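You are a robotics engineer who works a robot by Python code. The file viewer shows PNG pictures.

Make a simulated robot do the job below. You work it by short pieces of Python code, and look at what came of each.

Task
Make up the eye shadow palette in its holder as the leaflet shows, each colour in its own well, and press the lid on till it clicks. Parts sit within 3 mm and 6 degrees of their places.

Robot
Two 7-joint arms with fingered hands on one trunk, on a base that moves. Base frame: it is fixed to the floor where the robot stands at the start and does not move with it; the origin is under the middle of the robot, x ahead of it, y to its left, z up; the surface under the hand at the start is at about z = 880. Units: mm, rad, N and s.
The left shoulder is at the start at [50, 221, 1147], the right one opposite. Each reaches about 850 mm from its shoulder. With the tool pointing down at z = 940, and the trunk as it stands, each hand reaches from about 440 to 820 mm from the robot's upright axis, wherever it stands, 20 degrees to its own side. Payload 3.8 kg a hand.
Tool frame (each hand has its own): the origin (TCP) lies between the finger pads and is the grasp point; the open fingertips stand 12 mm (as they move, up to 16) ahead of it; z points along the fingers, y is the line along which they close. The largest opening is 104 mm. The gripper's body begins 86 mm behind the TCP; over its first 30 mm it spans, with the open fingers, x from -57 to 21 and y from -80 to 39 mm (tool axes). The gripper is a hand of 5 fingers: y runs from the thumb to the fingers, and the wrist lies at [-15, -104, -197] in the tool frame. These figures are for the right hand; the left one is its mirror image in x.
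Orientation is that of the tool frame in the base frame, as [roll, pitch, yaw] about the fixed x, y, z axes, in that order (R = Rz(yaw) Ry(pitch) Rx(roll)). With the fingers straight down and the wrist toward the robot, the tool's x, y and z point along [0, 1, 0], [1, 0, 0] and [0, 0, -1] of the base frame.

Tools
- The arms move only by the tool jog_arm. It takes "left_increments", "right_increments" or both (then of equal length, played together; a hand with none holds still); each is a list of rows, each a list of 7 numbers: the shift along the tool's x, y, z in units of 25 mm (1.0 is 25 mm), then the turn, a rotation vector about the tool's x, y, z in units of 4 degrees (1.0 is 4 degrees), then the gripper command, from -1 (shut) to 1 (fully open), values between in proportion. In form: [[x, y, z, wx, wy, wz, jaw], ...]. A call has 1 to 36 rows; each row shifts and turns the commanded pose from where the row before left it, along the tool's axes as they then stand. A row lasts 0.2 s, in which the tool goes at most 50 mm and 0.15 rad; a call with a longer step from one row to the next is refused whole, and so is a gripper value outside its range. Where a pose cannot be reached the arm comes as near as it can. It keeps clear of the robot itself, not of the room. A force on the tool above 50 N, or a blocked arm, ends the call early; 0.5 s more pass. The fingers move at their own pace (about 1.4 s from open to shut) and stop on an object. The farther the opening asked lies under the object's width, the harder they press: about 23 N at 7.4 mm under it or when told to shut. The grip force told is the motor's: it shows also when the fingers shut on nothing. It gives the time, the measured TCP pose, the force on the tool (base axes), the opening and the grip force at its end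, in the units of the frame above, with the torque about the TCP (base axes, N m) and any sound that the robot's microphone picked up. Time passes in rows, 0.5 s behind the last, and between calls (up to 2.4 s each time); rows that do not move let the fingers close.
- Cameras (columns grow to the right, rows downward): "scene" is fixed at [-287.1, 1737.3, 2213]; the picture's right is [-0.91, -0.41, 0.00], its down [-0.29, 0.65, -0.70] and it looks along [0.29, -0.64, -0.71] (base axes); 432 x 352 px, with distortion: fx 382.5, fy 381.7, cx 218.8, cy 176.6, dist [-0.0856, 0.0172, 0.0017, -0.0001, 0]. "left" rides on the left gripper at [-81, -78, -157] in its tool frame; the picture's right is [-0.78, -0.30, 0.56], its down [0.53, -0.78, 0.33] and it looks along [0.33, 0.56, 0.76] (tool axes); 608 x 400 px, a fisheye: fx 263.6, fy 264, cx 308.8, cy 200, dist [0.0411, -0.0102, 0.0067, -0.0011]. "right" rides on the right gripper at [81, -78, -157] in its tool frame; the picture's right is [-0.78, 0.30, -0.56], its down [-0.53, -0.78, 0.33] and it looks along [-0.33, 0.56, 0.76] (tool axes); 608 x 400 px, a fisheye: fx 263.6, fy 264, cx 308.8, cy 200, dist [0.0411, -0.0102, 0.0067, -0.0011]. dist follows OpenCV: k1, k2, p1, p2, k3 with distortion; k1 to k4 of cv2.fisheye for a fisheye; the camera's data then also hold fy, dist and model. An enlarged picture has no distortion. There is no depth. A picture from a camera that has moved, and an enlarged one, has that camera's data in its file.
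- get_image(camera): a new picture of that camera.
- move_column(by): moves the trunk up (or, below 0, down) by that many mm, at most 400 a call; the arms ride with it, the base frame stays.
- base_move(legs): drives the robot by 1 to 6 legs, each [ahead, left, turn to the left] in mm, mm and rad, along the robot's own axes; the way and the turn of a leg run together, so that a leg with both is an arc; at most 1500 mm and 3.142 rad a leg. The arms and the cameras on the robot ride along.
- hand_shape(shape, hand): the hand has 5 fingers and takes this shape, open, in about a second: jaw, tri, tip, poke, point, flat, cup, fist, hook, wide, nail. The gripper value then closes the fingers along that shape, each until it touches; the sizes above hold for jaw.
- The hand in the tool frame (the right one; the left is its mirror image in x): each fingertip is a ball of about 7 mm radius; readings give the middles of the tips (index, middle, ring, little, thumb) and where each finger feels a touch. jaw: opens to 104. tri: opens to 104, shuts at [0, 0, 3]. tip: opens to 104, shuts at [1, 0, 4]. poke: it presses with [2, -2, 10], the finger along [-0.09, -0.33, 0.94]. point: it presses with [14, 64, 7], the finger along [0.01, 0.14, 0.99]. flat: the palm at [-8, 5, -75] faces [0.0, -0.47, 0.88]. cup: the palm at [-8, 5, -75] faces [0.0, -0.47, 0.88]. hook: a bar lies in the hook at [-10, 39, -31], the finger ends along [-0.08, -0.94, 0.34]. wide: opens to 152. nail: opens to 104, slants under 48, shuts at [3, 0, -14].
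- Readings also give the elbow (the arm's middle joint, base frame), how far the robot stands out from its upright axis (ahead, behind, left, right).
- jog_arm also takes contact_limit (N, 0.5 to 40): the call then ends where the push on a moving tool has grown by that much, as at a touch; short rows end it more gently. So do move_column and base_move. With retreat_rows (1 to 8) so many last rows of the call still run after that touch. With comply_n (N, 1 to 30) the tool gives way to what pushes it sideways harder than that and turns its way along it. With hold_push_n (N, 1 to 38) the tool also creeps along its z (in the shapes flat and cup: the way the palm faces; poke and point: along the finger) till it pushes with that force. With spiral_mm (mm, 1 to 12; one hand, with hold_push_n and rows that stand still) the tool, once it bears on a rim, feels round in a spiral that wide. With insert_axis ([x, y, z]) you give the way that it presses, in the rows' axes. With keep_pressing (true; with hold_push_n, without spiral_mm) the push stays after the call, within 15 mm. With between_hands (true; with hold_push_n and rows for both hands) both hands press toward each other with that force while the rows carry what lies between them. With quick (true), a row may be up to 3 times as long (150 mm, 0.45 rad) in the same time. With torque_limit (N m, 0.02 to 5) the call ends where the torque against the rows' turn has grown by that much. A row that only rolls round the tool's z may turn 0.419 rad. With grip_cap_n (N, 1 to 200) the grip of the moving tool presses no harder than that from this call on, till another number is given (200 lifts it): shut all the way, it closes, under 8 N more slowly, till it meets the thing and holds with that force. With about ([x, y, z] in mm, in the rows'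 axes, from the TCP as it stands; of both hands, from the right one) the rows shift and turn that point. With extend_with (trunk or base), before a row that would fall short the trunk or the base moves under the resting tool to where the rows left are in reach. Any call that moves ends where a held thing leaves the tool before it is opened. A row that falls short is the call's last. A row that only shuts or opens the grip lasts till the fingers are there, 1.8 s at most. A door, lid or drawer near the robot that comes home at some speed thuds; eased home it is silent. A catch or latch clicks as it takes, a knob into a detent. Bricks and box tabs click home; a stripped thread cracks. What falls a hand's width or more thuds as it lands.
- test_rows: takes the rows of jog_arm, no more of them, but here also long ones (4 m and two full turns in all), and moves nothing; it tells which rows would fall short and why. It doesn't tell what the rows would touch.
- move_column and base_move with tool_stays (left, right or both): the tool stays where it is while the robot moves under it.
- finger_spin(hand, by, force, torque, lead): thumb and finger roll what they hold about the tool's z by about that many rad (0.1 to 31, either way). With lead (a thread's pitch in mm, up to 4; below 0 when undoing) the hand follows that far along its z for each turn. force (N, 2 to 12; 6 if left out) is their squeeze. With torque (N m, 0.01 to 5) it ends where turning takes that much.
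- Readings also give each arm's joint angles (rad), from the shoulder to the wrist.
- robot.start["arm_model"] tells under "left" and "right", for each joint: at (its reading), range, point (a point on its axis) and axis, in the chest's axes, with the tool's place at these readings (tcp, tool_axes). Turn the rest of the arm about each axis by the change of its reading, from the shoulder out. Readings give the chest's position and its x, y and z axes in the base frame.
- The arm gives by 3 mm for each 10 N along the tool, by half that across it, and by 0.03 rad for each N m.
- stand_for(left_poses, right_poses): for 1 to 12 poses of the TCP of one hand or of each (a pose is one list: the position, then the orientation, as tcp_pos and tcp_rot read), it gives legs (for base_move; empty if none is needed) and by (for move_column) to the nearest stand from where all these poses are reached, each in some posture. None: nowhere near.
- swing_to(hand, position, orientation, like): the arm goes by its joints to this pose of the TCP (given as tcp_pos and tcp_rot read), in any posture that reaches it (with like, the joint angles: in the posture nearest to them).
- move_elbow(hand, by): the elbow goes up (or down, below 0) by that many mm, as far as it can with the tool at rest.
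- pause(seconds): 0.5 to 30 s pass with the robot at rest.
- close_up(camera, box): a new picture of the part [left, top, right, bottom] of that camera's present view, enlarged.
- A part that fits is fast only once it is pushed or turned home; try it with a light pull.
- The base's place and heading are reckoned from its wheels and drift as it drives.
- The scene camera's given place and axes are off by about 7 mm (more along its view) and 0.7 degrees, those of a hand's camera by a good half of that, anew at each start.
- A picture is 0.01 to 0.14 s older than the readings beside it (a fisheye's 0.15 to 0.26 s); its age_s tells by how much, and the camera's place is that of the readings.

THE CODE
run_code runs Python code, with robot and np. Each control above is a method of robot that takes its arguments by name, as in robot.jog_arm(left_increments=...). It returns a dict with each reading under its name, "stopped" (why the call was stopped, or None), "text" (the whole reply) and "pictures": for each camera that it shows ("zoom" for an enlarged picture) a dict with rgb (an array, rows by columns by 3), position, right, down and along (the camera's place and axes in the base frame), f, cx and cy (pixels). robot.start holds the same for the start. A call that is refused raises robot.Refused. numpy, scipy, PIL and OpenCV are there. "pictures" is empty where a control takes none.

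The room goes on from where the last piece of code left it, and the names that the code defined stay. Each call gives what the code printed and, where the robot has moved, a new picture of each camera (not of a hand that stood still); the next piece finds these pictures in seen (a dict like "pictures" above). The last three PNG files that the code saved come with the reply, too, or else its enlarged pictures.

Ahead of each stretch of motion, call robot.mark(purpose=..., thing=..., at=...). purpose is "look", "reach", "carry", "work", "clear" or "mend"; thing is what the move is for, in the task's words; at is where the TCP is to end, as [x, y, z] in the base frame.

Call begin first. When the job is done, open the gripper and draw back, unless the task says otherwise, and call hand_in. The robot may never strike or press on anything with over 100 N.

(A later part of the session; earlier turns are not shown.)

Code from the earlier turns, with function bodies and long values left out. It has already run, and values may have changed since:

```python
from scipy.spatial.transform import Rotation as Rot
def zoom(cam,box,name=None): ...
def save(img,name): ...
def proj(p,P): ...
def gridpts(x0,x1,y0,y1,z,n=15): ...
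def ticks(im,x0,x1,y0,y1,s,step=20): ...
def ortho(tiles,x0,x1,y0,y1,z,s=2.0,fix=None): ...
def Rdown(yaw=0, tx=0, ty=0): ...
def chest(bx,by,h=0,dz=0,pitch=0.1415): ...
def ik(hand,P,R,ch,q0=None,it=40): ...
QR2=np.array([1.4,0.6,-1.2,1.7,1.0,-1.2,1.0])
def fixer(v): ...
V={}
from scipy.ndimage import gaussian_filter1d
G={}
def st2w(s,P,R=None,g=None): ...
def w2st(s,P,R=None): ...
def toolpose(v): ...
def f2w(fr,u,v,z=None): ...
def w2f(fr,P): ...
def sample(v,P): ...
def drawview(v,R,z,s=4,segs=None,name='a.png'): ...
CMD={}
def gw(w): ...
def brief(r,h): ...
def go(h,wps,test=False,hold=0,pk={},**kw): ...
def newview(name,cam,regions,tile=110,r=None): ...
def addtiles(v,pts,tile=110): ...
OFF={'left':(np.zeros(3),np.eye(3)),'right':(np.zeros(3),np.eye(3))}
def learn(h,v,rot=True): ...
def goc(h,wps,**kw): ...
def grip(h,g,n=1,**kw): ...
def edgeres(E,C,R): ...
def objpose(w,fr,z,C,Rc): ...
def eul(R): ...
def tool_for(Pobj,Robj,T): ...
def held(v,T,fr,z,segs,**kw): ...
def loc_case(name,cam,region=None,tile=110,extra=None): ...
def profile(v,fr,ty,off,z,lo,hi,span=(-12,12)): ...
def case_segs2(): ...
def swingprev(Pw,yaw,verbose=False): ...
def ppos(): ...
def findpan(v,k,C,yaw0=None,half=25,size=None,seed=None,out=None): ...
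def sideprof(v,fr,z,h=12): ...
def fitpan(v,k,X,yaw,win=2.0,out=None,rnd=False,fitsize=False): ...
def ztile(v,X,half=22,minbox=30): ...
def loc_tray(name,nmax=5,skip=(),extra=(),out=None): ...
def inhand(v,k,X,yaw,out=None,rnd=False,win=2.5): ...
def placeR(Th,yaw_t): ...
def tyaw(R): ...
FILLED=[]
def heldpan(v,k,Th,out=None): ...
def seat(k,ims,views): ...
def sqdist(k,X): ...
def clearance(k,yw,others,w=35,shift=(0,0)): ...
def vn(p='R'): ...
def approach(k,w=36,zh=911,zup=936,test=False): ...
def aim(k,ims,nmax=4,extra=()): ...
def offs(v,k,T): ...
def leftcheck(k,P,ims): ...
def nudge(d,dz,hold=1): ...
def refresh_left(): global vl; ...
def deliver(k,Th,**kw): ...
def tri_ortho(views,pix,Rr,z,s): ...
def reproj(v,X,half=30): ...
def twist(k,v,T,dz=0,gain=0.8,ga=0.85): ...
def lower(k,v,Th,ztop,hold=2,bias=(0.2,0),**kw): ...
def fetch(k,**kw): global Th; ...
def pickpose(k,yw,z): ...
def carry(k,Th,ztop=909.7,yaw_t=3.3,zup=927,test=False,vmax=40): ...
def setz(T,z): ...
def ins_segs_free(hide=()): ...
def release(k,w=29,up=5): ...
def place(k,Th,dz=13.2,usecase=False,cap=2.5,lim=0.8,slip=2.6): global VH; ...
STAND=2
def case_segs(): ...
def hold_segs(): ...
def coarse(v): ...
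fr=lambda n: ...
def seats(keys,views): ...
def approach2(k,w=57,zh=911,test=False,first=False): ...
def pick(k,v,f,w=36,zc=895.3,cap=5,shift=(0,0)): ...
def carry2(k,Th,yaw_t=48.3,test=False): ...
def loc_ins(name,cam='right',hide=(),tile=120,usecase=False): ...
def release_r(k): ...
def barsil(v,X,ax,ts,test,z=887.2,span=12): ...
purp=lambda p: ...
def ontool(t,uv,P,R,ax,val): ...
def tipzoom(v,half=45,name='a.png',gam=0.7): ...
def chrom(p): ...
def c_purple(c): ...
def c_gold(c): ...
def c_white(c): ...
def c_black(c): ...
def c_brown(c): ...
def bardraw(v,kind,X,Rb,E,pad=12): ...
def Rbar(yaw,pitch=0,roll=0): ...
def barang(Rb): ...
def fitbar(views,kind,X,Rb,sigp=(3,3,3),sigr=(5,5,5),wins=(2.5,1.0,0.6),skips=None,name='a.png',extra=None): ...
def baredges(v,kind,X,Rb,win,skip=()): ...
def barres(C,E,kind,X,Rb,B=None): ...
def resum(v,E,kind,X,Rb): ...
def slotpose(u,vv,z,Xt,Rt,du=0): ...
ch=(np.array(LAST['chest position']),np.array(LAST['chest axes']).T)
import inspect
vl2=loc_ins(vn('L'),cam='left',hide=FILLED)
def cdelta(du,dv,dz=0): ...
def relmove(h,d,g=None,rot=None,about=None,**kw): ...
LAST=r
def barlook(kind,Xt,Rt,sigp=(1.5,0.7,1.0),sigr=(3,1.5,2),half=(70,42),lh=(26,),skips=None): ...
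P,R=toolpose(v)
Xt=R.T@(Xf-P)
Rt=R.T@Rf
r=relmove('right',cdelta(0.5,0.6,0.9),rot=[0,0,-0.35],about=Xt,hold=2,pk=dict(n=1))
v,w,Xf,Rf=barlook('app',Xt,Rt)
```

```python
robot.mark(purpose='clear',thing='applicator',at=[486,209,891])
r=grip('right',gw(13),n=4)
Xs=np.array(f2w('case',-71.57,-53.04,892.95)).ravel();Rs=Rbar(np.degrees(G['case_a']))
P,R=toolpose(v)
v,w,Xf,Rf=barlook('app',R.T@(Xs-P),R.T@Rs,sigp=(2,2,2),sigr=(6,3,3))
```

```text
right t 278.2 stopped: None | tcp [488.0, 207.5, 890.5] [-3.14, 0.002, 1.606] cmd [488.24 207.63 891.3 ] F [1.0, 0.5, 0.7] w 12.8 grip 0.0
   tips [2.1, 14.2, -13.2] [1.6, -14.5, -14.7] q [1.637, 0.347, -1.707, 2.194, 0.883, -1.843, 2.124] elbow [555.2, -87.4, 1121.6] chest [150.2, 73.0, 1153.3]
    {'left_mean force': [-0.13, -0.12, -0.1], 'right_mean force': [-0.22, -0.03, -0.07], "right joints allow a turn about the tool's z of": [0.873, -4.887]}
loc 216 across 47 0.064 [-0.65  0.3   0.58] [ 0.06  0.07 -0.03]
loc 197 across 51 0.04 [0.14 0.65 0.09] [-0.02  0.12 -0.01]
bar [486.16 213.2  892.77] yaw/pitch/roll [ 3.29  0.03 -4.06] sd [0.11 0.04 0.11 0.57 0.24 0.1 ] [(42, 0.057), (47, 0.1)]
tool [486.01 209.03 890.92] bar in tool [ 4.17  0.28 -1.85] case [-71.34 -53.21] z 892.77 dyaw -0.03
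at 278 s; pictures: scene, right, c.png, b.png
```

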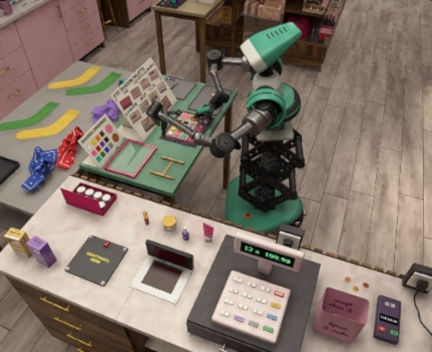

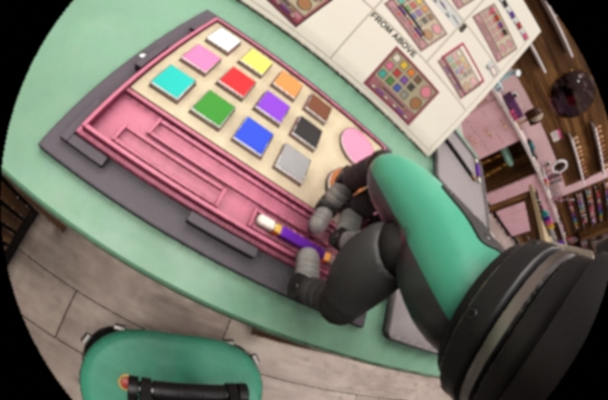

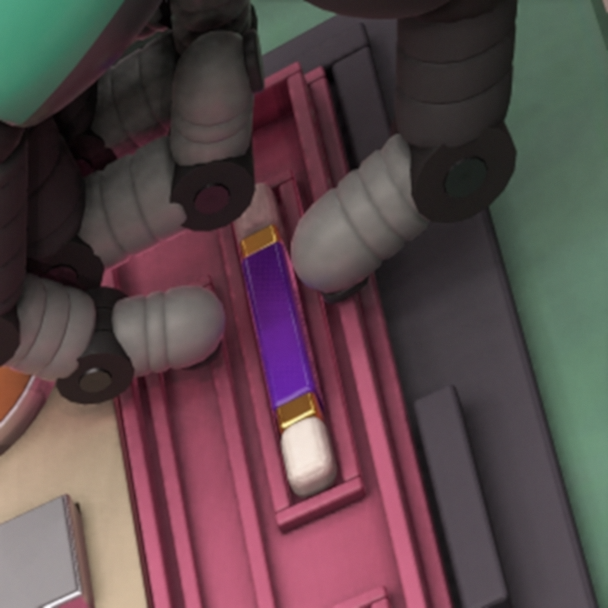

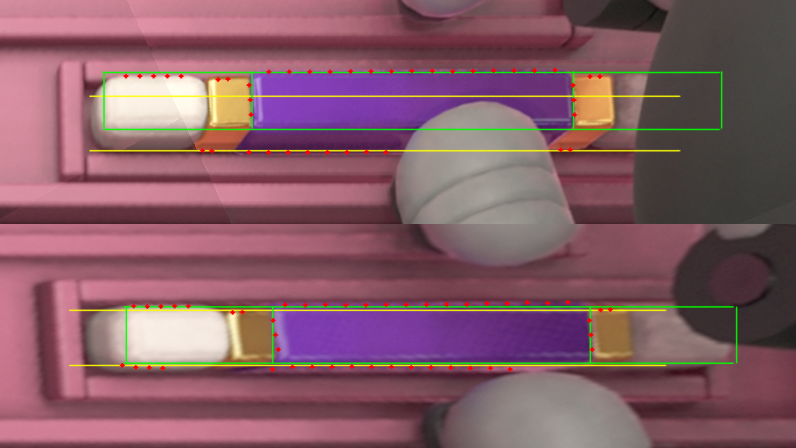

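```python
P0,R0_=st2w(STAND,CMD['right'][0],CMD['right'][1])
OFF['right']=(np.array([-1.0,1.3,0.1]),np.eye(3))
wps=[(P0+[2,-2,34]-OFF['right'][0],R0_,gw(15)),((670,25,935),Rdown(42),gw(15)),((865,-126,920),Rdown(88),gw(15)),((880.3,-133.5,891),Rdown(90),gw(15))]
goc('right',wps+[((880.3,-125,876),Rdown(90),gw(15))],test=True)
for P_,y_ in [((880.3,-133.5,876),90)]:
    q,e,mg,el=ik('right',w2st(STAND,np.array(P_),Rdown(y_))[0],Rdown(y_),ch,QR2);print(q,round(e,2),mg,el)
Xf2,Rf2,Es=fitbar([V['R0']],'app',(877.6,-136.5,887.0),Rbar(90),sigp=(3,3,0.05),sigr=(0.05,0.05,5),name='a.png')
```

```text
18 right hand would fall short: row 16, 17 (row 16: the arm is stretched; short by 15.0 mm and 0.035 rad; the last pose is in reach with the trunk moved by -50.0 mm; with extend_with the robot looks for a place from which the rows are in reach)
right fingertips at the last pose, as now bent (base frame): [[878.0, -111.0, 889.0], [888.0, -129.0, 924.0], [905.0, -132.0, 932.0], [916.0, -133.0, 938.0], [879.0, -139.0, 891.0]]
[ 1.56  0.56 -1.03  0.07  1.73 -1.58 -1.75] 25.76 [1.4  0.96 1.53 0.04 1.13 0.42 1.25] [ 554.54 -157.39 1124.25]
bar [ 876.78 -136.31  887.  ] yaw/pitch/roll [-269.33    0.      0.  ] sd [0.1  0.03 0.05 0.05 0.05 0.08] [(54, 0.06)]
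at 278 s; pictures: scene, a.png
```

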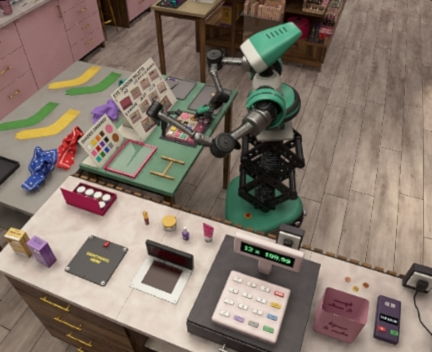

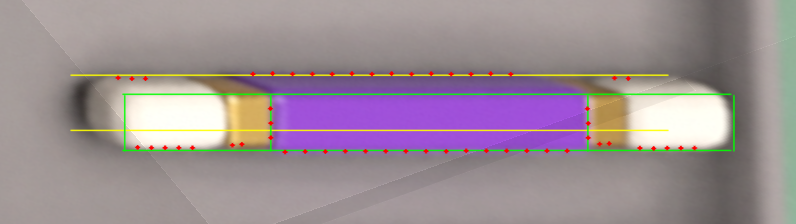

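```python
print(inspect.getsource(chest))
ch0=(np.array([150.5,73.2,1153.]),np.array(LAST['chest axes']).T)
qa=[1.2,0.967,-1.045,1.396,0.836,-1.124,0.787];qs=LAST['right_joint angles']
def chk(P_,R_,ch,q0):
    q,e,mg,el=ik('right',w2st(STAND,np.array(P_,float),R_)[0],R_,ch,q0);return f'{e:5.1f} min {mg.min():.2f}@{mg.argmin()} q4 {q[3]:.2f}'
for dz in (0,-40,-60,-80,-100):
    c=(ch0[0]+[0,0,dz],ch0[1])
    for ty in (0,10,-10,-20):
        if dz and ty: continue
        print(dz,ty,'| app2',chk((880,-130,876),Rdown(90,0,ty),c,qa),'| left slot',chk((480,315,889),Rdown(2.4,0,ty),c,qs),'| brush',chk((836,-41,876),Rdown(-3.4),c,qa),'| long',chk((501,263,887),Rdown(2.4),c,qs))
print(Rdown(90,0,10)[:,2])
print(robot.stand_for(right_poses=[[882,-130,876,*eul(Rdown(90))]] )['text'] if True else '')
```

```text
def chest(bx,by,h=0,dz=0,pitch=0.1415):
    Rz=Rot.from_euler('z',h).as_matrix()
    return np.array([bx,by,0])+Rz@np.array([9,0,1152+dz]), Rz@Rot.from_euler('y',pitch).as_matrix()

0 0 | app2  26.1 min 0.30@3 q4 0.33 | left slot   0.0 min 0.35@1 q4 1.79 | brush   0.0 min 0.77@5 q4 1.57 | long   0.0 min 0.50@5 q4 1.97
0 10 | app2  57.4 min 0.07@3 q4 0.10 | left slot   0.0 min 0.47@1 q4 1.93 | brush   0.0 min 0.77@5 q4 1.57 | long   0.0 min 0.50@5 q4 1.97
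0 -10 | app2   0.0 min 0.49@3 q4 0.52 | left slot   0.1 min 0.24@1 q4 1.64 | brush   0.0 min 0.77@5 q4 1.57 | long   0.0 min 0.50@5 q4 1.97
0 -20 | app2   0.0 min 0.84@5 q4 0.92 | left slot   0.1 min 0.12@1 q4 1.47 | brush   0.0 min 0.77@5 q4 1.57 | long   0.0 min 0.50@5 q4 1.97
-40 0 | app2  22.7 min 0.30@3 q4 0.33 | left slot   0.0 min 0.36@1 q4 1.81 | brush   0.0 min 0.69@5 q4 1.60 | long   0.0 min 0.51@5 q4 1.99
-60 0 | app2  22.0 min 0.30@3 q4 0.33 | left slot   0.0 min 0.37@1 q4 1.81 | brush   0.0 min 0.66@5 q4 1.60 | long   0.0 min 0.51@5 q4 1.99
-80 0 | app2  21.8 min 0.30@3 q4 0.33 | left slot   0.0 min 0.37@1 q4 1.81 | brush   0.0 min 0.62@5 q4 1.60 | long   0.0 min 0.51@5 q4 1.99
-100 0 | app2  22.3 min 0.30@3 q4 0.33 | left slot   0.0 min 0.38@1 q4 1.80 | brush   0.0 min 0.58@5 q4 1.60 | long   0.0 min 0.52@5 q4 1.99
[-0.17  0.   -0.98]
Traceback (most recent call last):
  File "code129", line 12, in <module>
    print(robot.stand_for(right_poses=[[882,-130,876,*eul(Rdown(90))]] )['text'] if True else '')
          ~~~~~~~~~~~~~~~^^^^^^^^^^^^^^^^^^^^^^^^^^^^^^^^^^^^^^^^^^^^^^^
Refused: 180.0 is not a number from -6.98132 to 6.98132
at 278 s; pictures: none, as the robot has not moved
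```

```python
print(robot.stand_for(right_poses=[[882,-130,876,*[float(x) for x in Rot.from_matrix(Rdown(90)).as_euler('xyz')]]])['text'])
P0,R0_=st2w(STAND,CMD['right'][0],CMD['right'][1]);print(P0,tyaw(R0_),CMD['right'][2])
def tcpfor(M,Rr,m=(2.7,0,-14.0)): return np.array(M,float)-Rr@np.array(m)
for ty in (-8,-12):
    Ra=Rdown(90.7,0,ty);Rp=Rdown(2.4,0,ty)
    wps=[(P0+[2,-2,34]-OFF['right'][0],R0_,gw(15)),((670,25,935),Rdown(42,0,ty/2),gw(15)),(tcpfor((862,-126,934),Ra),Ra,gw(15)),(tcpfor((876.8,-133.5,905),Ra),Ra,gw(15))]
    back=[(tcpfor((876.8,-128,890),Ra),Ra,-1),(tcpfor((870,-125,940),Ra),Ra,-1),((670,25,935),Rdown(42,0,ty),-1),(tcpfor((484,312,935),Rp),Rp,-1),(tcpfor((479.9,319.3,903),Rp),Rp,-1)]
    goc('right',wps+back,test=True,pk=dict(vmax=48,wmax=0.15))
```

```text
legs: [[150.0, 0.0, 0.0], [0.0, 0.0, 0.262]]
by: 0.0
[486.85 208.94 891.3 ] 2.058203878245558 -0.75
31 every row is in reach
right fingertips at the last pose, as now bent (base frame): [[494.0, 320.0, 902.0], [476.0, 313.0, 938.0], [474.0, 297.0, 948.0], [473.0, 287.0, 956.0], [466.0, 318.0, 904.0]]
31 every row is in reach
right fingertips at the last pose, as now bent (base frame): [[494.0, 320.0, 902.0], [476.0, 315.0, 939.0], [474.0, 300.0, 950.0], [473.0, 291.0, 958.0], [466.0, 318.0, 905.0]]
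at 278 s; pictures: scene
```

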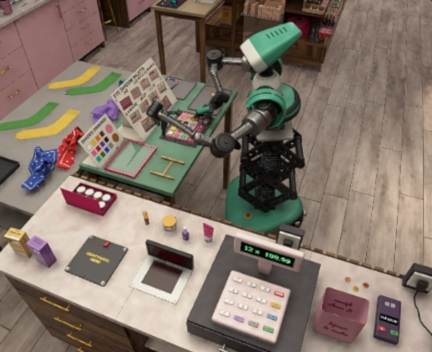

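```python
ty=-11;Ra=Rdown(90.7,0,ty)
wps=[(P0+[2,-2,34]-OFF['right'][0],R0_,gw(15)),((670,25,935),Rdown(42,0,ty/2),gw(15)),(tcpfor((862,-126,934),Ra),Ra,gw(15)),(tcpfor((876.8,-133.5,904),Ra),Ra,gw(15))]
robot.mark(purpose='reach',thing='applicator',at=[882,-128,877])
r=goc('right',wps,hold=2)
v=newview(vn(),'right',[]);tipzoom(v,80,'a.png');tipzoom(v,48,None);ztile(v,(855,-137,887),half=24);ztile(v,(865,-158,889),half=20)
P,R=toolpose(v);print(P,tyaw(R),[P+R@v['tips'][i] for i in (0,4)]);learn('right',v,rot=False)
Xf2,Rf2,Es=fitbar([v],'app',(876.8,-136.3,887.0),Rbar(90.7),sigp=(3,3,0.05),sigr=(0.05,0.05,5),name='b.png')
Rg=(810,930,-185,-95);im=ortho(v['tiles'],*Rg,890.5,7,fixer(v));save(ticks(im,*Rg,7,10),'c.png')
```

```text
right t 282.3 stopped: None | tcp [881.1, -132.9, 890.0] [3.136, 0.195, -3.13] cmd [ 883.25 -132.6   890.87] F [0.0, -0.2, -0.1] w 14.9 grip 0.0
   tips [3.0, 15.0, -14.2] [1.8, -14.6, -15.3] q [1.59, 0.86, -1.562, 0.599, 2.264, -1.281, -1.7] elbow [532.4, -236.7, 1121.9] chest [151.6, 73.6, 1153.8]
    {'left_mean force': [-0.23, -0.19, -0.14], 'right_mean force': [0.02, 0.05, -0.28], "right joints allow a turn about the tool's z of": [0.873, 0.0]}
[ 879.86 -132.01  890.1 ] 90.60226602260933 [array([ 874.01, -117.15,  903.53]), array([ 875.29, -146.74,  904.68])]
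right cmd-actual [ 1.26 -0.12  0.77] [0. 0. 0.]
bar [ 877.69 -134.57  887.  ] yaw/pitch/roll [-269.65   -0.     -0.  ] sd [0.11 0.05 0.05 0.05 0.05 0.16] [(36, 0.086)]
at 282 s; pictures: scene, right, a.png, b.png, c.png
```

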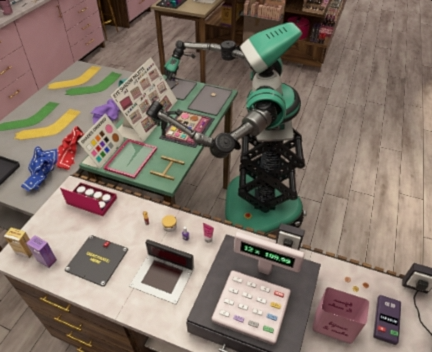

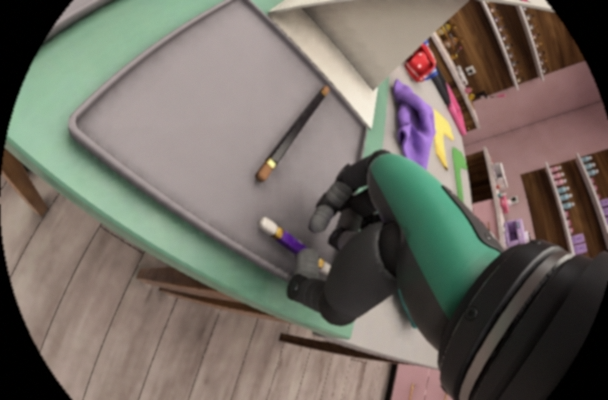

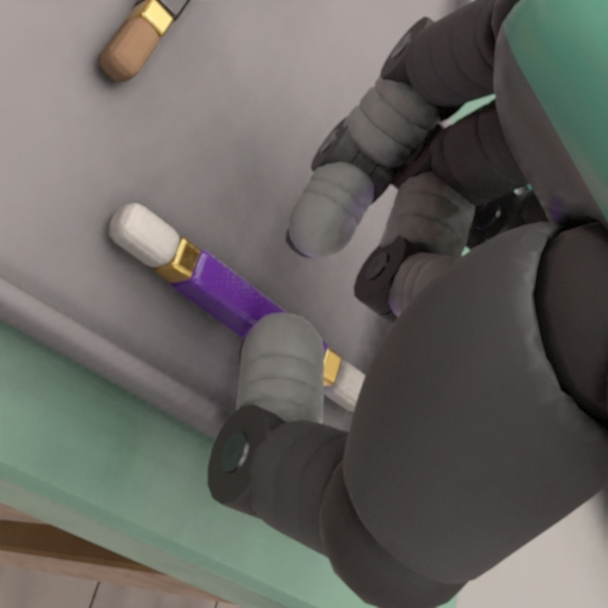

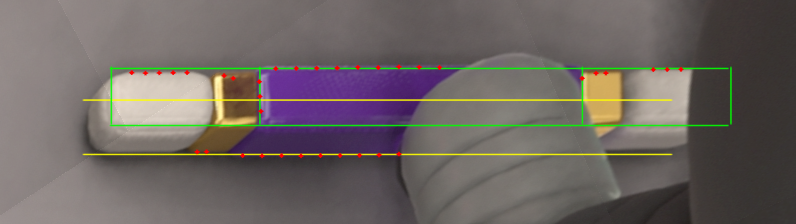

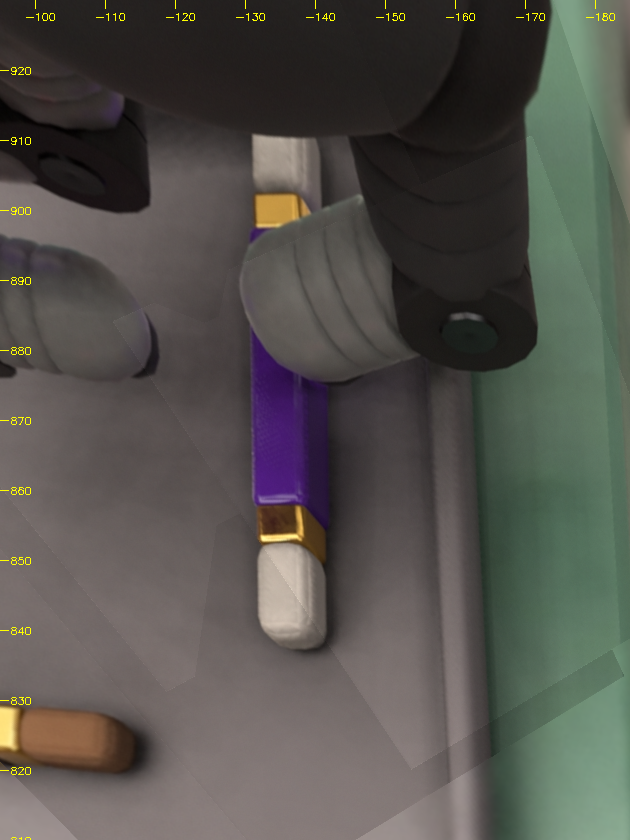

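```python
Pc,Rc=st2w(STAND,CMD['right'][0],CMD['right'][1])
r=go('right',[(Pc+[0.5,0,-7.6],Rc,gw(15)),(Pc+[1,7.5,-11.8],Rc,gw(15))],hold=1,pk=dict(vmax=4,acc=3,blend=2),contact_limit=4)
if not r['stopped']:
    r=grip('right',gw(15),n=5,hold_push_n=3)
v=newview(vn(),'right',[]);tipzoom(v,70,'a.png');tipzoom(v,45,None)
P,R=toolpose(v);print(P,tyaw(R),[P+R@v['tips'][i] for i in (0,4)])
if r.get('right_touch'): print([None if t is None else P+R@np.array(t) for t in r['right_touch']])
Xf2,Rf2,Es=fitbar([v],'app',(877.7,-128,887.0),Rbar(90.4),sigp=(3,3,0.05),sigr=(0.05,0.05,5),name='b.png',wins=(3.5,1.5,0.6))
```

```text
right t 284.6 stopped: stopped in row 7 (right hand): the force on the tool changed by as much as was asked; the commanded pose now lies on the row's line, as far along as the tool got | tcp [883.5, -124.9, 881.6] [3.14, 0.194, -3.132] cmd [ 884.23 -125.09  879.07] F [0.8, 0.0, 1.0] w 15.7 grip 0.1
   tips [3.0, 15.0, -14.2] [2.7, -15.0, -15.6] q [1.574, 0.846, -1.553, 0.593, 2.257, -1.264, -1.698] elbow [534.0, -232.1, 1119.2] chest [151.4, 73.7, 1153.8]
    {'right_touch': [None, None, None, None, [1.8, -31.2, -11.2]], "right joints allow a turn about the tool's z of": [0.873, 0.0]}
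STOPPED stopped in row 7 (right hand): the force on the tool changed by as much as was asked; the commanded pose now lies on the row's line, as far along as the tool got
[ 881.32 -125.04  881.64] 90.44317630449255 [array([ 875.53, -110.11,  895.02]), array([ 875.78, -140.11,  896.4 ])]
[None, None, None, None, array([ 877.64, -156.29,  892.24])]
bar [ 877.15 -128.46  886.99] yaw/pitch/roll [-269.44   -0.01   -0.  ] sd [0.1  0.05 0.05 0.05 0.05 0.12] [(41, 0.072)]
at 285 s; pictures: scene, right, a.png, b.png
```

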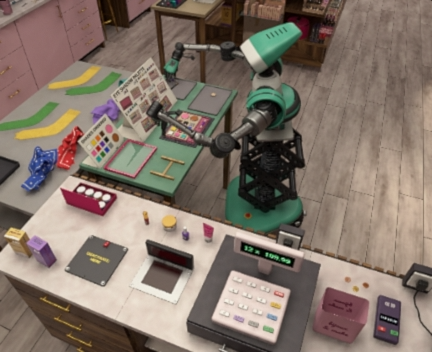

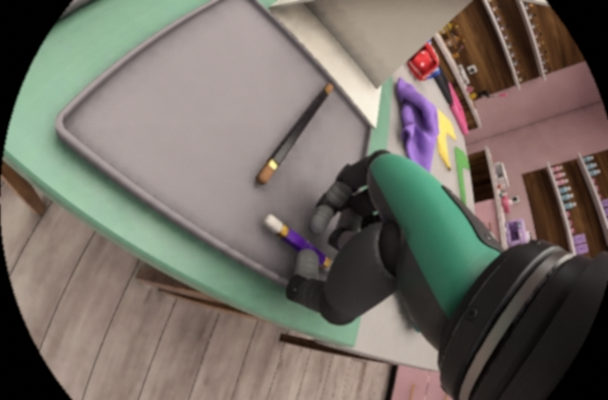

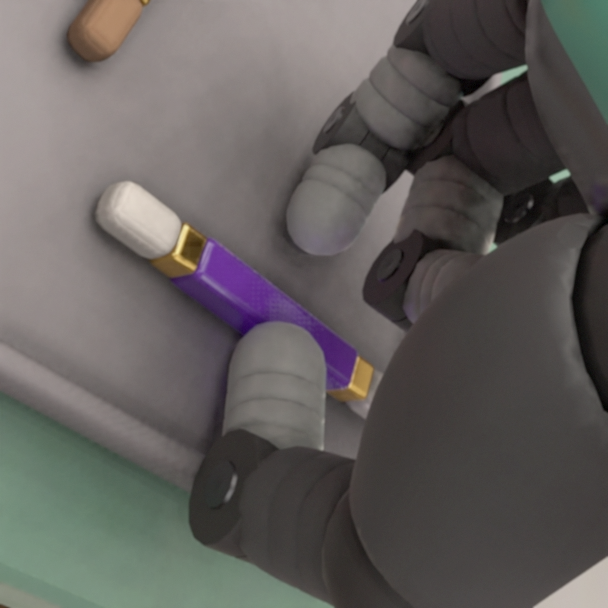

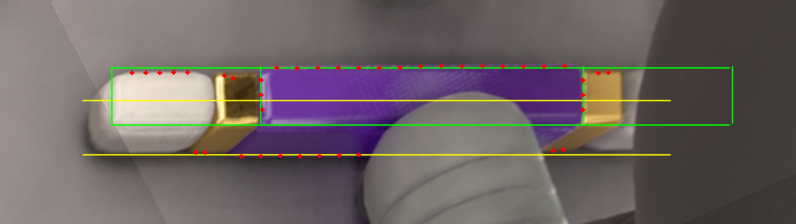

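```python
r=robot.pause(seconds=0.5);LAST=r;brief(r,'right')
v=newview(vn(),'right',[]);tipzoom(v,70,None);tipzoom(v,45,None)
for w,X,yw in [(V['R83'],(881.8,-64,887),-0.3),(V['R85'],(875.6,-64.4,887),-0.3),(v,(877.2,-128.5,887),90.5)]:
    Xq,Rq,Es=fitbar([w],'app',X,Rbar(yw),sigp=(5,5,5),sigr=(0.05,0.05,5),name=None,wins=(1,0.6))
    P,R=toolpose(w);print('  tips above floor',[(P+R@w['tips'][i])-Xq+[0,0,3.75] for i in (0,4)]);resum(w,Es[0],'app',Xq,Rq)
```

```text
right t 285.1 stopped: None | tcp [883.4, -124.9, 881.6] [3.14, 0.194, -3.132] cmd [ 883.5 -124.9  881.6] F [-0.2, -0.5, 2.0] w 15.7 grip 0.0
   tips [3.0, 15.0, -14.2] [2.7, -15.0, -15.6] q [1.574, 0.845, -1.553, 0.593, 2.257, -1.264, -1.698] elbow [534.0, -232.1, 1119.2] chest [151.3, 73.7, 1153.8]
    {'left_mean force': [-0.04, -0.06, -0.32], 'right_mean force': [0.36, 0.16, 2.04], 'right_touch': [None, None, None, None, [2.0, -30.8, -11.2]]}
bar [881.99 -64.17 886.64] yaw/pitch/roll [-0.43  0.   -0.  ] sd [0.27 0.28 0.52 0.05 0.05 0.12] [(43, 0.086)]
  tips above floor [array([15.13, -0.6 , 13.14]), array([-14.67,  -1.02,  14.26])]
{(0, -1): (15, -0.1), (0, 1): (9, -0.05), (1, -1): (5, 0.09), (2, -1): (3, 0.08), (2, 1): (3, 0.04), (3, -1): (4, -0.2), (3, 1): (4, 0.0)}
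bar [875.87 -64.65 886.56] yaw/pitch/roll [-0.38  0.   -0.  ] sd [0.27 0.27 0.49 0.05 0.05 0.13] [(41, 0.096)]
  tips above floor [array([10.96, -0.25,  7.21]), array([-14.43,  -1.55,   8.19])]
{(0, -1): (13, -0.15), (0, 1): (9, -0.05), (1, -1): (5, 0.05), (2, -1): (3, 0.04), (2, 1): (3, 0.04), (3, -1): (4, -0.1), (3, 1): (4, 0.04)}
bar [ 877.72 -127.97  886.27] yaw/pitch/roll [-269.46   -0.     -0.  ] sd [0.39 0.28 0.49 0.05 0.05 0.14] [(39, 0.053)]
  tips above floor [array([-2.24, 17.86, 12.5 ]), array([ -1.99, -12.14,  13.89])]
{(0, -1): (15, 0.0), (0, 1): (6, -0.02), (1, -1): (5, 0.14), (2, -1): (3, -0.01), (2, 1): (3, 0.01), (3, -1): (4, -0.2), (3, 1): (3, 0.16)}
at 285 s; pictures: scene, 1369_zoom.png, 1370_zoom.png
```

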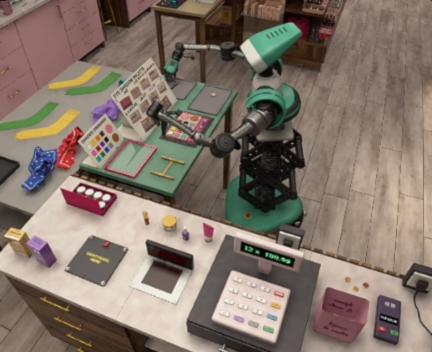

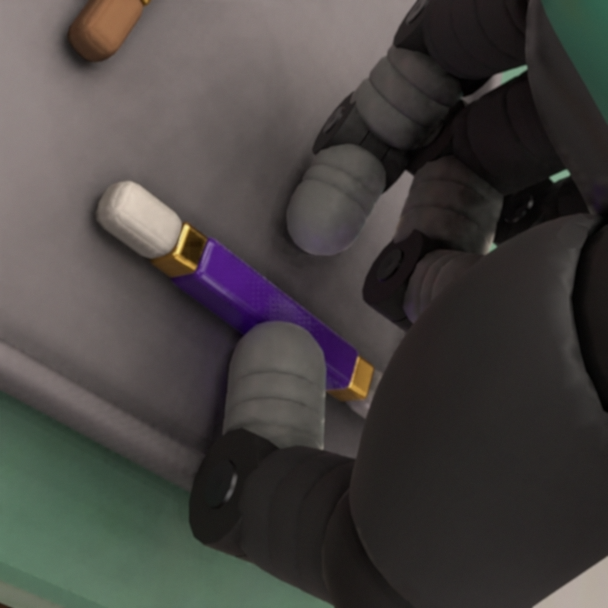

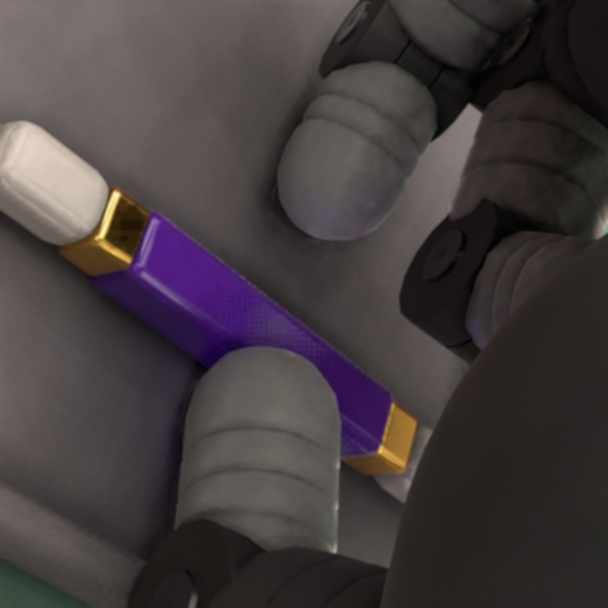

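```python
ks=list(V.keys())[-4:];print(ks)
vh=V[ks[1]];vn_=v
ztile(v,(855,-130,887),half=24);ztile(v,(850,-158,889),half=20);ztile(v,(826,-105,887),half=16)
def edgeprof(w,X,n,z,span=8,tl=3):
    n=np.array([*n,0.]);tv=np.array([-n[1],n[0],0]);ss=np.arange(-span,span,0.05)
    im,ppm=sample(w,np.array([X[0],X[1],z])+ss[None,:,None]*n+np.linspace(-tl,tl,9)[:,None,None]*tv)
    if im is None: return None
    pf=gaussian_filter1d(im.mean(0),4,axis=0);g=np.linalg.norm(np.gradient(pf,0.05,axis=0),axis=1)/1.73
    return [(round(ss[j],2),int(g[j])) for j in range(2,len(g)-2) if g[j]>10 and g[j]>=g[j-1] and g[j]>g[j+1]]
for w in (vh,v):
    print(w['C'])
    print(' rim',edgeprof(w,(850,-160),(0,1),891))
    print(' brush gold/black',edgeprof(w,(825.5,-98),(0,1),890.6,span=7,tl=1.5))
    Xq,Rq,Es=fitbar([w],'app',(877.5,-134.6 if w is vh else -128.5,887),Rbar(90.4),sigp=(5,5,0.05),sigr=(0.05,0.05,5),name=None,wins=(1,0.6))
    P,R=toolpose(w);print(' thumb',P+R@w['tips'][4])
ims=[]
for w,y in((vh,-134.6),(v,-128.5)):
    Rg=(832,902,y-12,y+12);im=ortho(w['tiles'],*Rg,890.7,14,fixer(w));ims.append(np.clip((im/255.)**0.75*255,0,255).astype(np.uint8))
save(np.hstack(ims),'a.png')
```

```text
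['L95', 'R96', 'R97', 'R98']
[ 771.3  -212.76 1029.58]
 rim [(np.float64(-4.95), 14), (np.float64(-3.7), 25), (np.float64(-1.15), 21), (np.float64(2.15), 38)]
 brush gold/black None
bar [ 877.69 -134.48  887.  ] yaw/pitch/roll [-269.05    0.     -0.  ] sd [0.12 0.05 0.05 0.05 0.05 0.15] [(36, 0.082)]
 thumb [ 875.29 -146.74  904.68]
[ 772.62 -204.94 1021.54]
 rim [(np.float64(-4.2), 13), (np.float64(-3.4), 23), (np.float64(-1.1), 19), (np.float64(2.1), 37)]
 brush gold/black [(np.float64(-0.05), 75), (np.float64(0.55), 123), (np.float64(1.05), 180), (np.float64(1.65), 26), (np.float64(5.6), 283), (np.float64(6.75), 87)]
bar [ 877.14 -128.39  886.99] yaw/pitch/roll [-269.5    -0.01   -0.  ] sd [0.1  0.05 0.05 0.05 0.05 0.12] [(40, 0.091)]
 thumb [ 875.73 -140.11  896.4 ]
at 285 s; pictures: a.png
```

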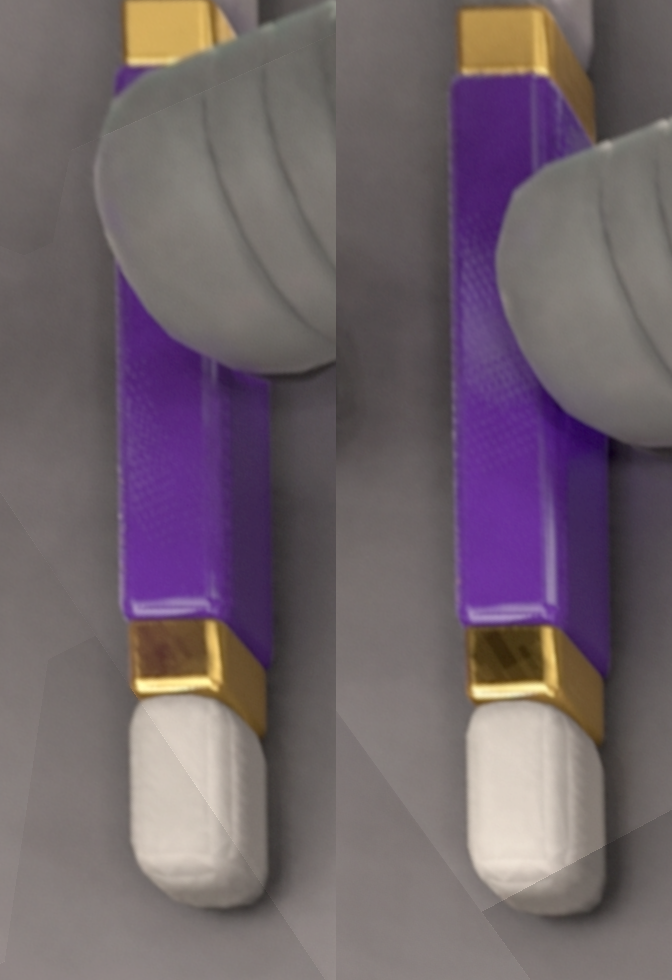

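```python
Pc,Rc=st2w(STAND,CMD['right'][0],CMD['right'][1])
r=go('right',[(Pc+[0,2,1.2],Rc,gw(12)),(Pc+[0,10,0.8],Rc,gw(12)),(Pc+[0,16,-2.6],Rc,gw(12))],hold=1,pk=dict(vmax=5,acc=3,blend=2),contact_limit=5)
if not r['stopped']:
    r=grip('right',gw(12),n=6,hold_push_n=3)
v=newview(vn(),'right',[]);tipzoom(v,70,'a.png');tipzoom(v,45,None)
P,R=toolpose(v);print(P,tyaw(R),[P+R@v['tips'][i] for i in (0,4)])
if r.get('right_touch'): print([None if t is None else P+R@np.array(t) for t in r['right_touch']])
Xf2,Rf2,Es=fitbar([v],'app',(877.2,(P+R@v['tips'][4])[1]+12,887.0),Rbar(90.4),sigp=(3,3,0.05),sigr=(0.05,0.05,5),name='b.png',wins=(3.5,1.5,0.6))
```

```text
right t 286.4 stopped: None | tcp [883.8, -110.3, 878.8] [3.138, 0.194, -3.132] cmd [ 883.47 -108.9   879.  ] F [0.2, 0.1, 0.8] w 12.3 grip 0.1
   tips [2.8, 12.3, -14.6] [3.4, -13.7, -14.9] q [1.566, 0.834, -1.548, 0.621, 2.246, -1.236, -1.669] elbow [534.7, -231.7, 1115.1] chest [151.5, 73.6, 1153.9]
    {'right_touch': [[6.6, 9.0, -6.7], None, None, None, [7.4, -9.8, -8.2]], "right joints allow a turn about the tool's z of": [0.873, 0.0]}
right t 287.9 stopped: None | tcp [883.7, -110.0, 878.9] [3.133, 0.195, -3.132] cmd [ 883.47 -108.9   879.  ] F [0.5, -0.3, 3.8] w 12.0 grip 0.0
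   tips [2.8, 12.3, -14.6] [3.4, -13.7, -14.9] q [1.566, 0.834, -1.546, 0.62, 2.248, -1.237, -1.67] elbow [534.7, -231.7, 1115.1] chest [151.2, 73.6, 1153.8]
    {'left_mean force': [-0.38, -0.06, 0.08], 'right_mean force': [0.09, -0.29, 2.65], 'right_touch': [[6.9, 9.0, -7.6], None, None, None, None], "right joints allow a turn about the tool's z of": [0.873, 0.0]}
[ 881.62 -109.49  878.57] 90.52098211424978 [array([875.93, -97.36, 892.45]), array([ 875.52, -123.37,  892.41])]
[array([ 873.29, -100.62,  884.76]), None, None, None, None]
bar [ 877.45 -110.89  886.99] yaw/pitch/roll [88.52 -0.   -0.  ] sd [0.1  0.05 0.05 0.05 0.05 0.13] [(42, 0.093)]
at 288 s; pictures: scene, right, a.png, b.png
```

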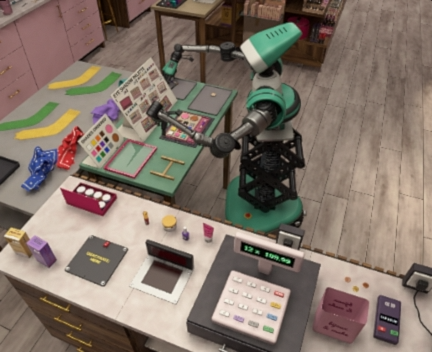

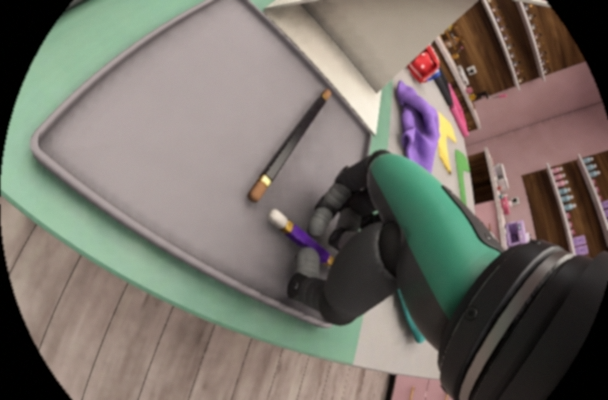

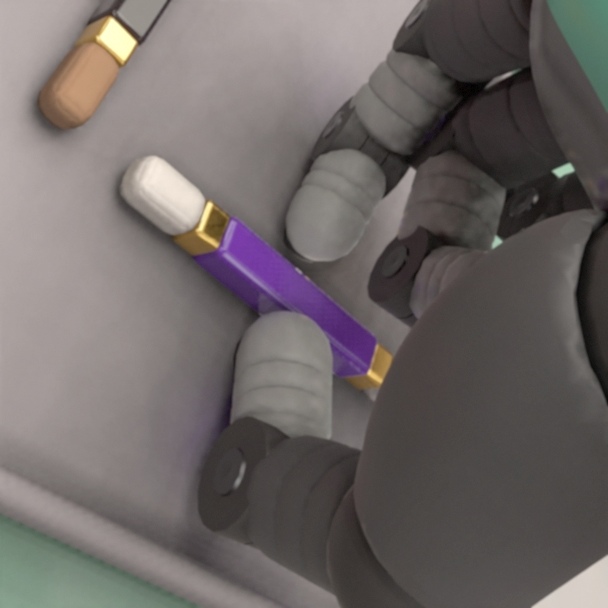

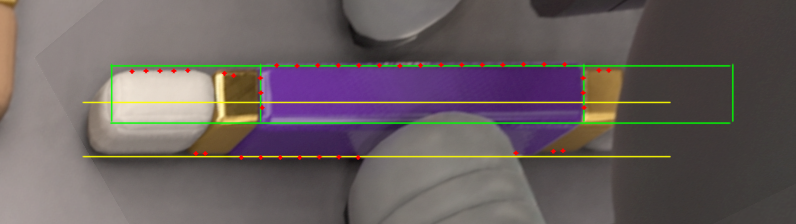

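```python
r=grip('right',-1,n=5,hold_push_n=3,grip_cap_n=5)
if r['right_grip_force']>3 and r['right_gripper_width']>3.5:
    robot.mark(purpose='carry',thing='applicator',at=[480,320,890])
    Pc,Rc=st2w(STAND,CMD['right'][0],CMD['right'][1])
    r=go('right',[(Pc+[-3,0,27],Rc,-1)],hold=2,pk=dict(vmax=8,acc=6))
v=newview(vn(),'right',[]);tipzoom(v,70,'a.png');tipzoom(v,42,None);P,R=toolpose(v);print(P,tyaw(R),[P+R@v['tips'][i] for i in (0,4)])
M=P+R@(v['tips'][0]+v['tips'][4])/2
Xf,Rf,Es=fitbar([v],'app',M+[1.7,0.3,-5],Rbar(90),sigp=(3,0.5,1.5),sigr=(5,3,5),name='b.png');resum(v,Es[0],'app',Xf,Rf);print(R.T@(Xf-P))
```

```text
right t 289.4 stopped: None | tcp [883.5, -110.4, 878.5] [3.133, 0.195, -3.132] cmd [ 883.47 -108.9   879.  ] F [0.2, 1.1, 2.2] w 6.4 grip 5.2
   tips [4.4, 8.9, -14.3] [3.5, -10.9, -16.1] q [1.564, 0.836, -1.546, 0.623, 2.248, -1.236, -1.67] elbow [534.7, -231.7, 1115.1] chest [151.2, 73.8, 1153.8]
    {'left_mean force': [-0.37, 0.03, 0.0], 'right_mean force': [0.48, 0.84, 3.33], 'right_touch': [[4.6, 8.3, -9.6], None, None, None, [3.5, -5.6, -13.8]], "right joints allow a turn about the tool's z of": [0.873, 0.0]}
right t 291.0 stopped: None | tcp [881.5, -110.1, 903.4] [3.135, 0.195, -3.133] cmd [ 880.47 -108.91  906.  ] F [0.4, 0.6, 0.3] w 3.8 grip 3.2
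   tips [4.0, 8.6, -13.5] [3.0, -10.5, -15.0] q [1.607, 0.878, -1.539, 0.695, 2.213, -1.255, -1.613] elbow [531.2, -240.5, 1129.2] chest [151.7, 73.6, 1153.8]
    {'left_mean force': [0.36, -0.27, 0.32], 'right_mean force': [0.31, 0.04, -0.13], 'right_touch': [[3.0, 3.7, -13.1], None, None, None, [3.5, -5.3, -14.5]], "right joints allow a turn about the tool's z of": [0.873, -0.175]}
[ 879.67 -110.5   903.24] 90.44148108627238 [array([ 873.07, -102.03,  915.76]), array([ 873.9 , -121.14,  917.31])]
bar [ 874.93 -111.21  911.59] yaw/pitch/roll [-268.81   -0.33   -2.07] sd [0.55 0.4  0.65 1.89 0.51 0.31] [(43, 0.086)]
{(0, -1): (15, -0.04), (0, 1): (7, -0.05), (1, -1): (5, 0.11), (1, 1): (2, 0.01), (2, -1): (3, 0.01), (2, 1): (3, -0.01), (3, -1): (4, 0.26), (3, 1): (4, 0.07)}
[ 3.04 -0.62 -9.12]
at 291 s; pictures: scene, right, a.png, b.png
```

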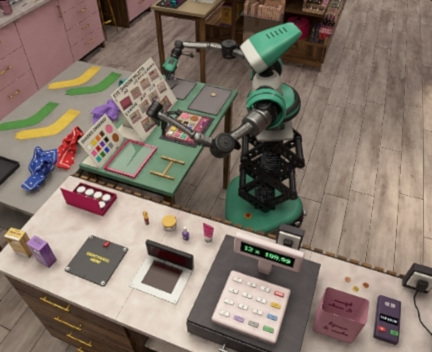

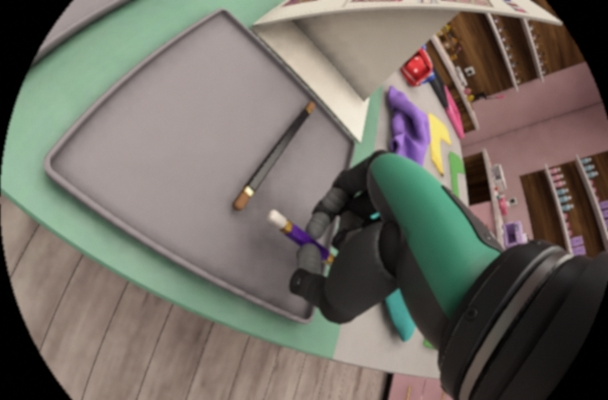

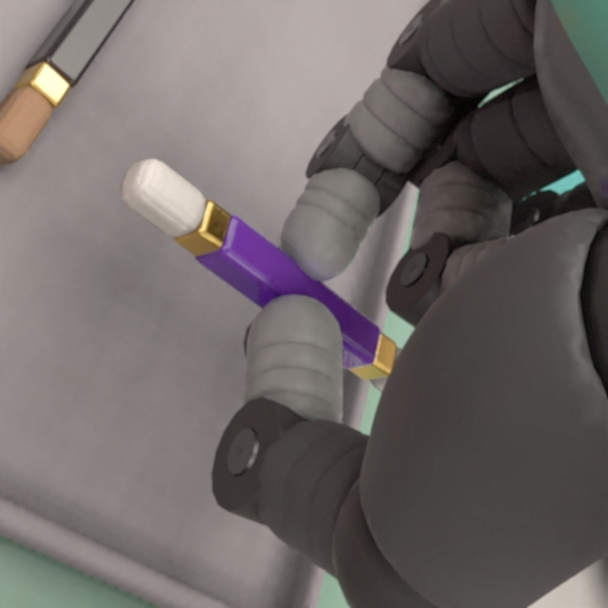

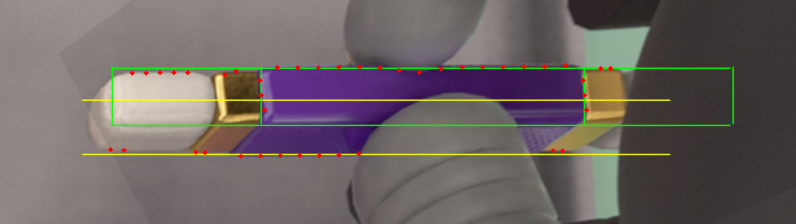

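```python
Xt=R.T@(Xf-P);Rt=R.T@Rbar(91.1);VH2=v
addtiles(v,gridpts(815,850,-120,45,887),70)
try:
    Xb,Rb,Es=fitbar([v],'brush',(833,-38,887.0),Rbar(-6.5),sigp=(5,5,0.05),sigr=(0.05,0.05,5),name='a.png',wins=(5,2.5,1,0.6))
except Exception as e: print(e)
Ph,Rh=slotpose(-71.57,53.04,904.0,Xt,Rt);print(Ph,tyaw(Rh))
OFF['right']=(np.array([-0.5,1.0,0.6]),np.eye(3))
wps=[((850,-98,918),Rdown(84,0,ty),-1),((665,25,922),Rdown(42,0,ty),-1),(Ph+[8,-14,22],Rh,-1),(Ph,Rh,-1)]
goc('right',wps,test=True,pk=dict(vmax=32,acc=8))
r=goc('right',wps,hold=2,pk=dict(vmax=32,acc=8))
v,w,Xf,Rf=barlook('app',Xt,Rt,sigp=(2,0.7,1.5),sigr=(4,2,3),lh=(34,));learn('right',v)
```

```text
bar [831.46 -41.08 887.  ] yaw/pitch/roll [-5.39 -0.    0.  ] sd [0.12 0.04 0.05 0.05 0.05 0.04] [(32, 0.058)]
[480.66 314.55 895.65] 2.6593534158178653
23 every row is in reach
right fingertips at the last pose, as now bent (base frame): [[490.0, 319.0, 906.0], [478.0, 314.0, 949.0], [476.0, 299.0, 959.0], [475.0, 289.0, 968.0], [470.0, 318.0, 908.0]]
right t 296.1 stopped: None | tcp [480.5, 314.0, 892.2] [3.13, 0.192, 1.62] cmd [481.32 314.22 896.25] F [0.5, -0.3, 0.1] w 3.8 grip 3.1
   tips [4.3, 7.9, -13.4] [3.0, -10.5, -15.0] q [1.651, -0.106, -1.691, 1.635, 0.983, -1.906, 1.927] elbow [515.0, 37.8, 1127.1] chest [150.9, 73.6, 1153.1]
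    {'left_mean force': [-0.24, 0.41, -0.21], 'right_mean force': [0.84, 0.62, -0.19], 'right_touch': [[2.9, 2.7, -12.9], None, None, None, [1.9, -5.5, -14.0]], "right joints allow a turn about the tool's z of": [0.698, -3.491]}
few edges 3
loc 102 across 46 0.074 [0.23 0.21 0.33] [-0.03  0.14 -0.07]
loc 126 across 52 0.045 [-0.04  0.52  0.1 ] [-0.    0.06 -0.02]
bar [478.58 320.32 901.3 ] yaw/pitch/roll [ 4.07 -2.01 -2.8 ] sd [0.15 0.05 0.12 0.72 0.36 0.15] [(37, 0.099), (36, 0.099)]
tool [479.58 315.05 893.09] bar in tool [ 3.65 -0.67 -9.08] case [-72.7   54.17] z 901.3 dyaw 0.75
right cmd-actual [0.58 0.5  3.16] [-0.16  0.13 -0.09]
at 296 s; pictures: scene, right, a.png, c.png, b.png
```

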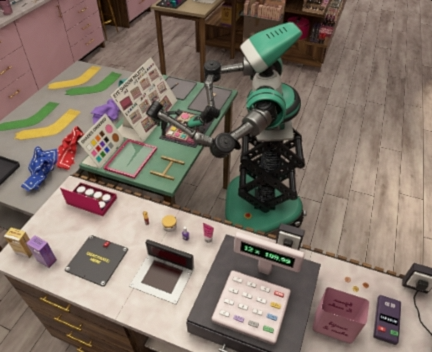

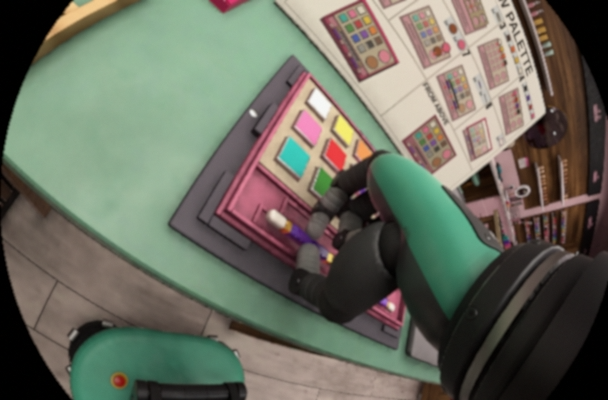

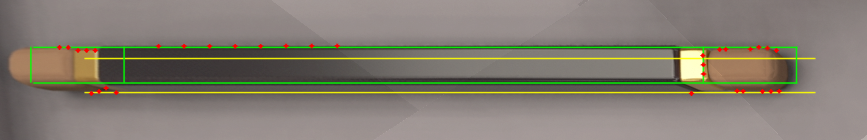

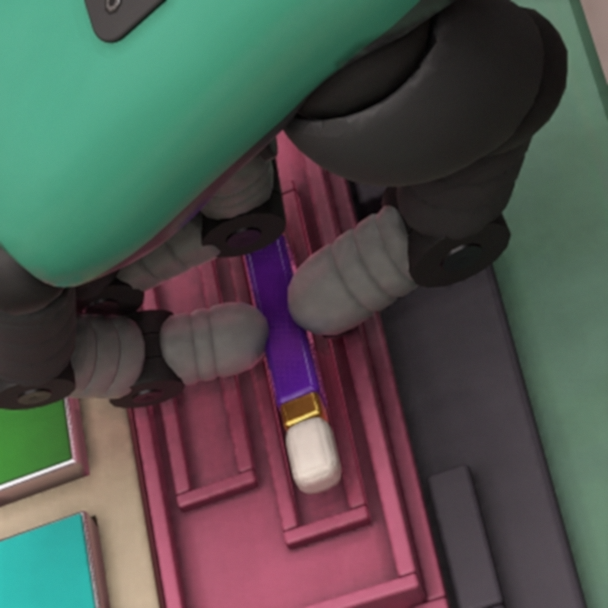

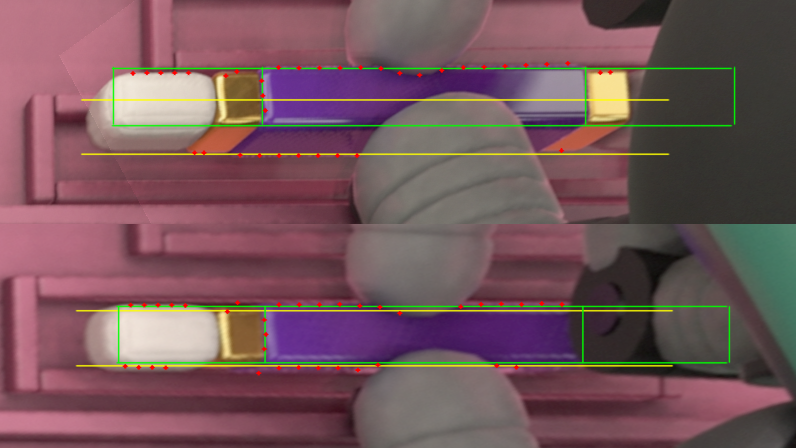

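```python
P,R=toolpose(v)
for sk in ([[(-19,8,-1)],[(-19,8,-1)]],):
    Xg,Rg_,Es=fitbar([v,w],'app',P+R@Xt,R@Rt,sigp=(2,0.7,1.5),sigr=(3,1.5,2),name='b.png',skips=sk)
    for q,E in zip([v,w],Es): resum(q,E,'app',Xg,Rg_)
    print('case',w2f('case',Xg),Xg[2],barang(Rg_)[0]-np.degrees(G['case_a']),R.T@(Xg-P))
print('predicted from grasp view',w2f('case',P+R@Xt),(P+R@Xt)[2],barang(R@Rt))
drawview(v,(440,560,250,410),891.8,6,segs=case_segs2(),name='a.png');drawview(w,(440,560,250,410),891.8,6,segs=case_segs2(),name='c.png');
```

```text
bar [478.62 320.24 901.24] yaw/pitch/roll [ 4.11 -2.15 -2.24] sd [0.15 0.09 0.17 0.98 0.43 0.22] [(26, 0.052), (27, 0.116)]
{(0, -1): (4, -0.1), (0, 1): (7, -0.0), (1, -1): (5, 0.1), (2, 1): (3, -0.0), (3, -1): (4, 0.02), (3, 1): (3, 0.25)}
{(0, -1): (4, -0.11), (0, 1): (9, -0.05), (1, -1): (5, 0.12), (1, 1): (4, 0.17), (2, 1): (3, 0.0), (3, -1): (2, 0.05)}
case [-72.67  54.09] 901.2352525774877 0.7969107175913157 [ 3.58 -0.64 -9.01]
predicted from grasp view [-72.65  53.58] 901.4497354040575 [ 3.41 -0.15 -0.14]
at 296 s; pictures: b.png, a.png, c.png
```

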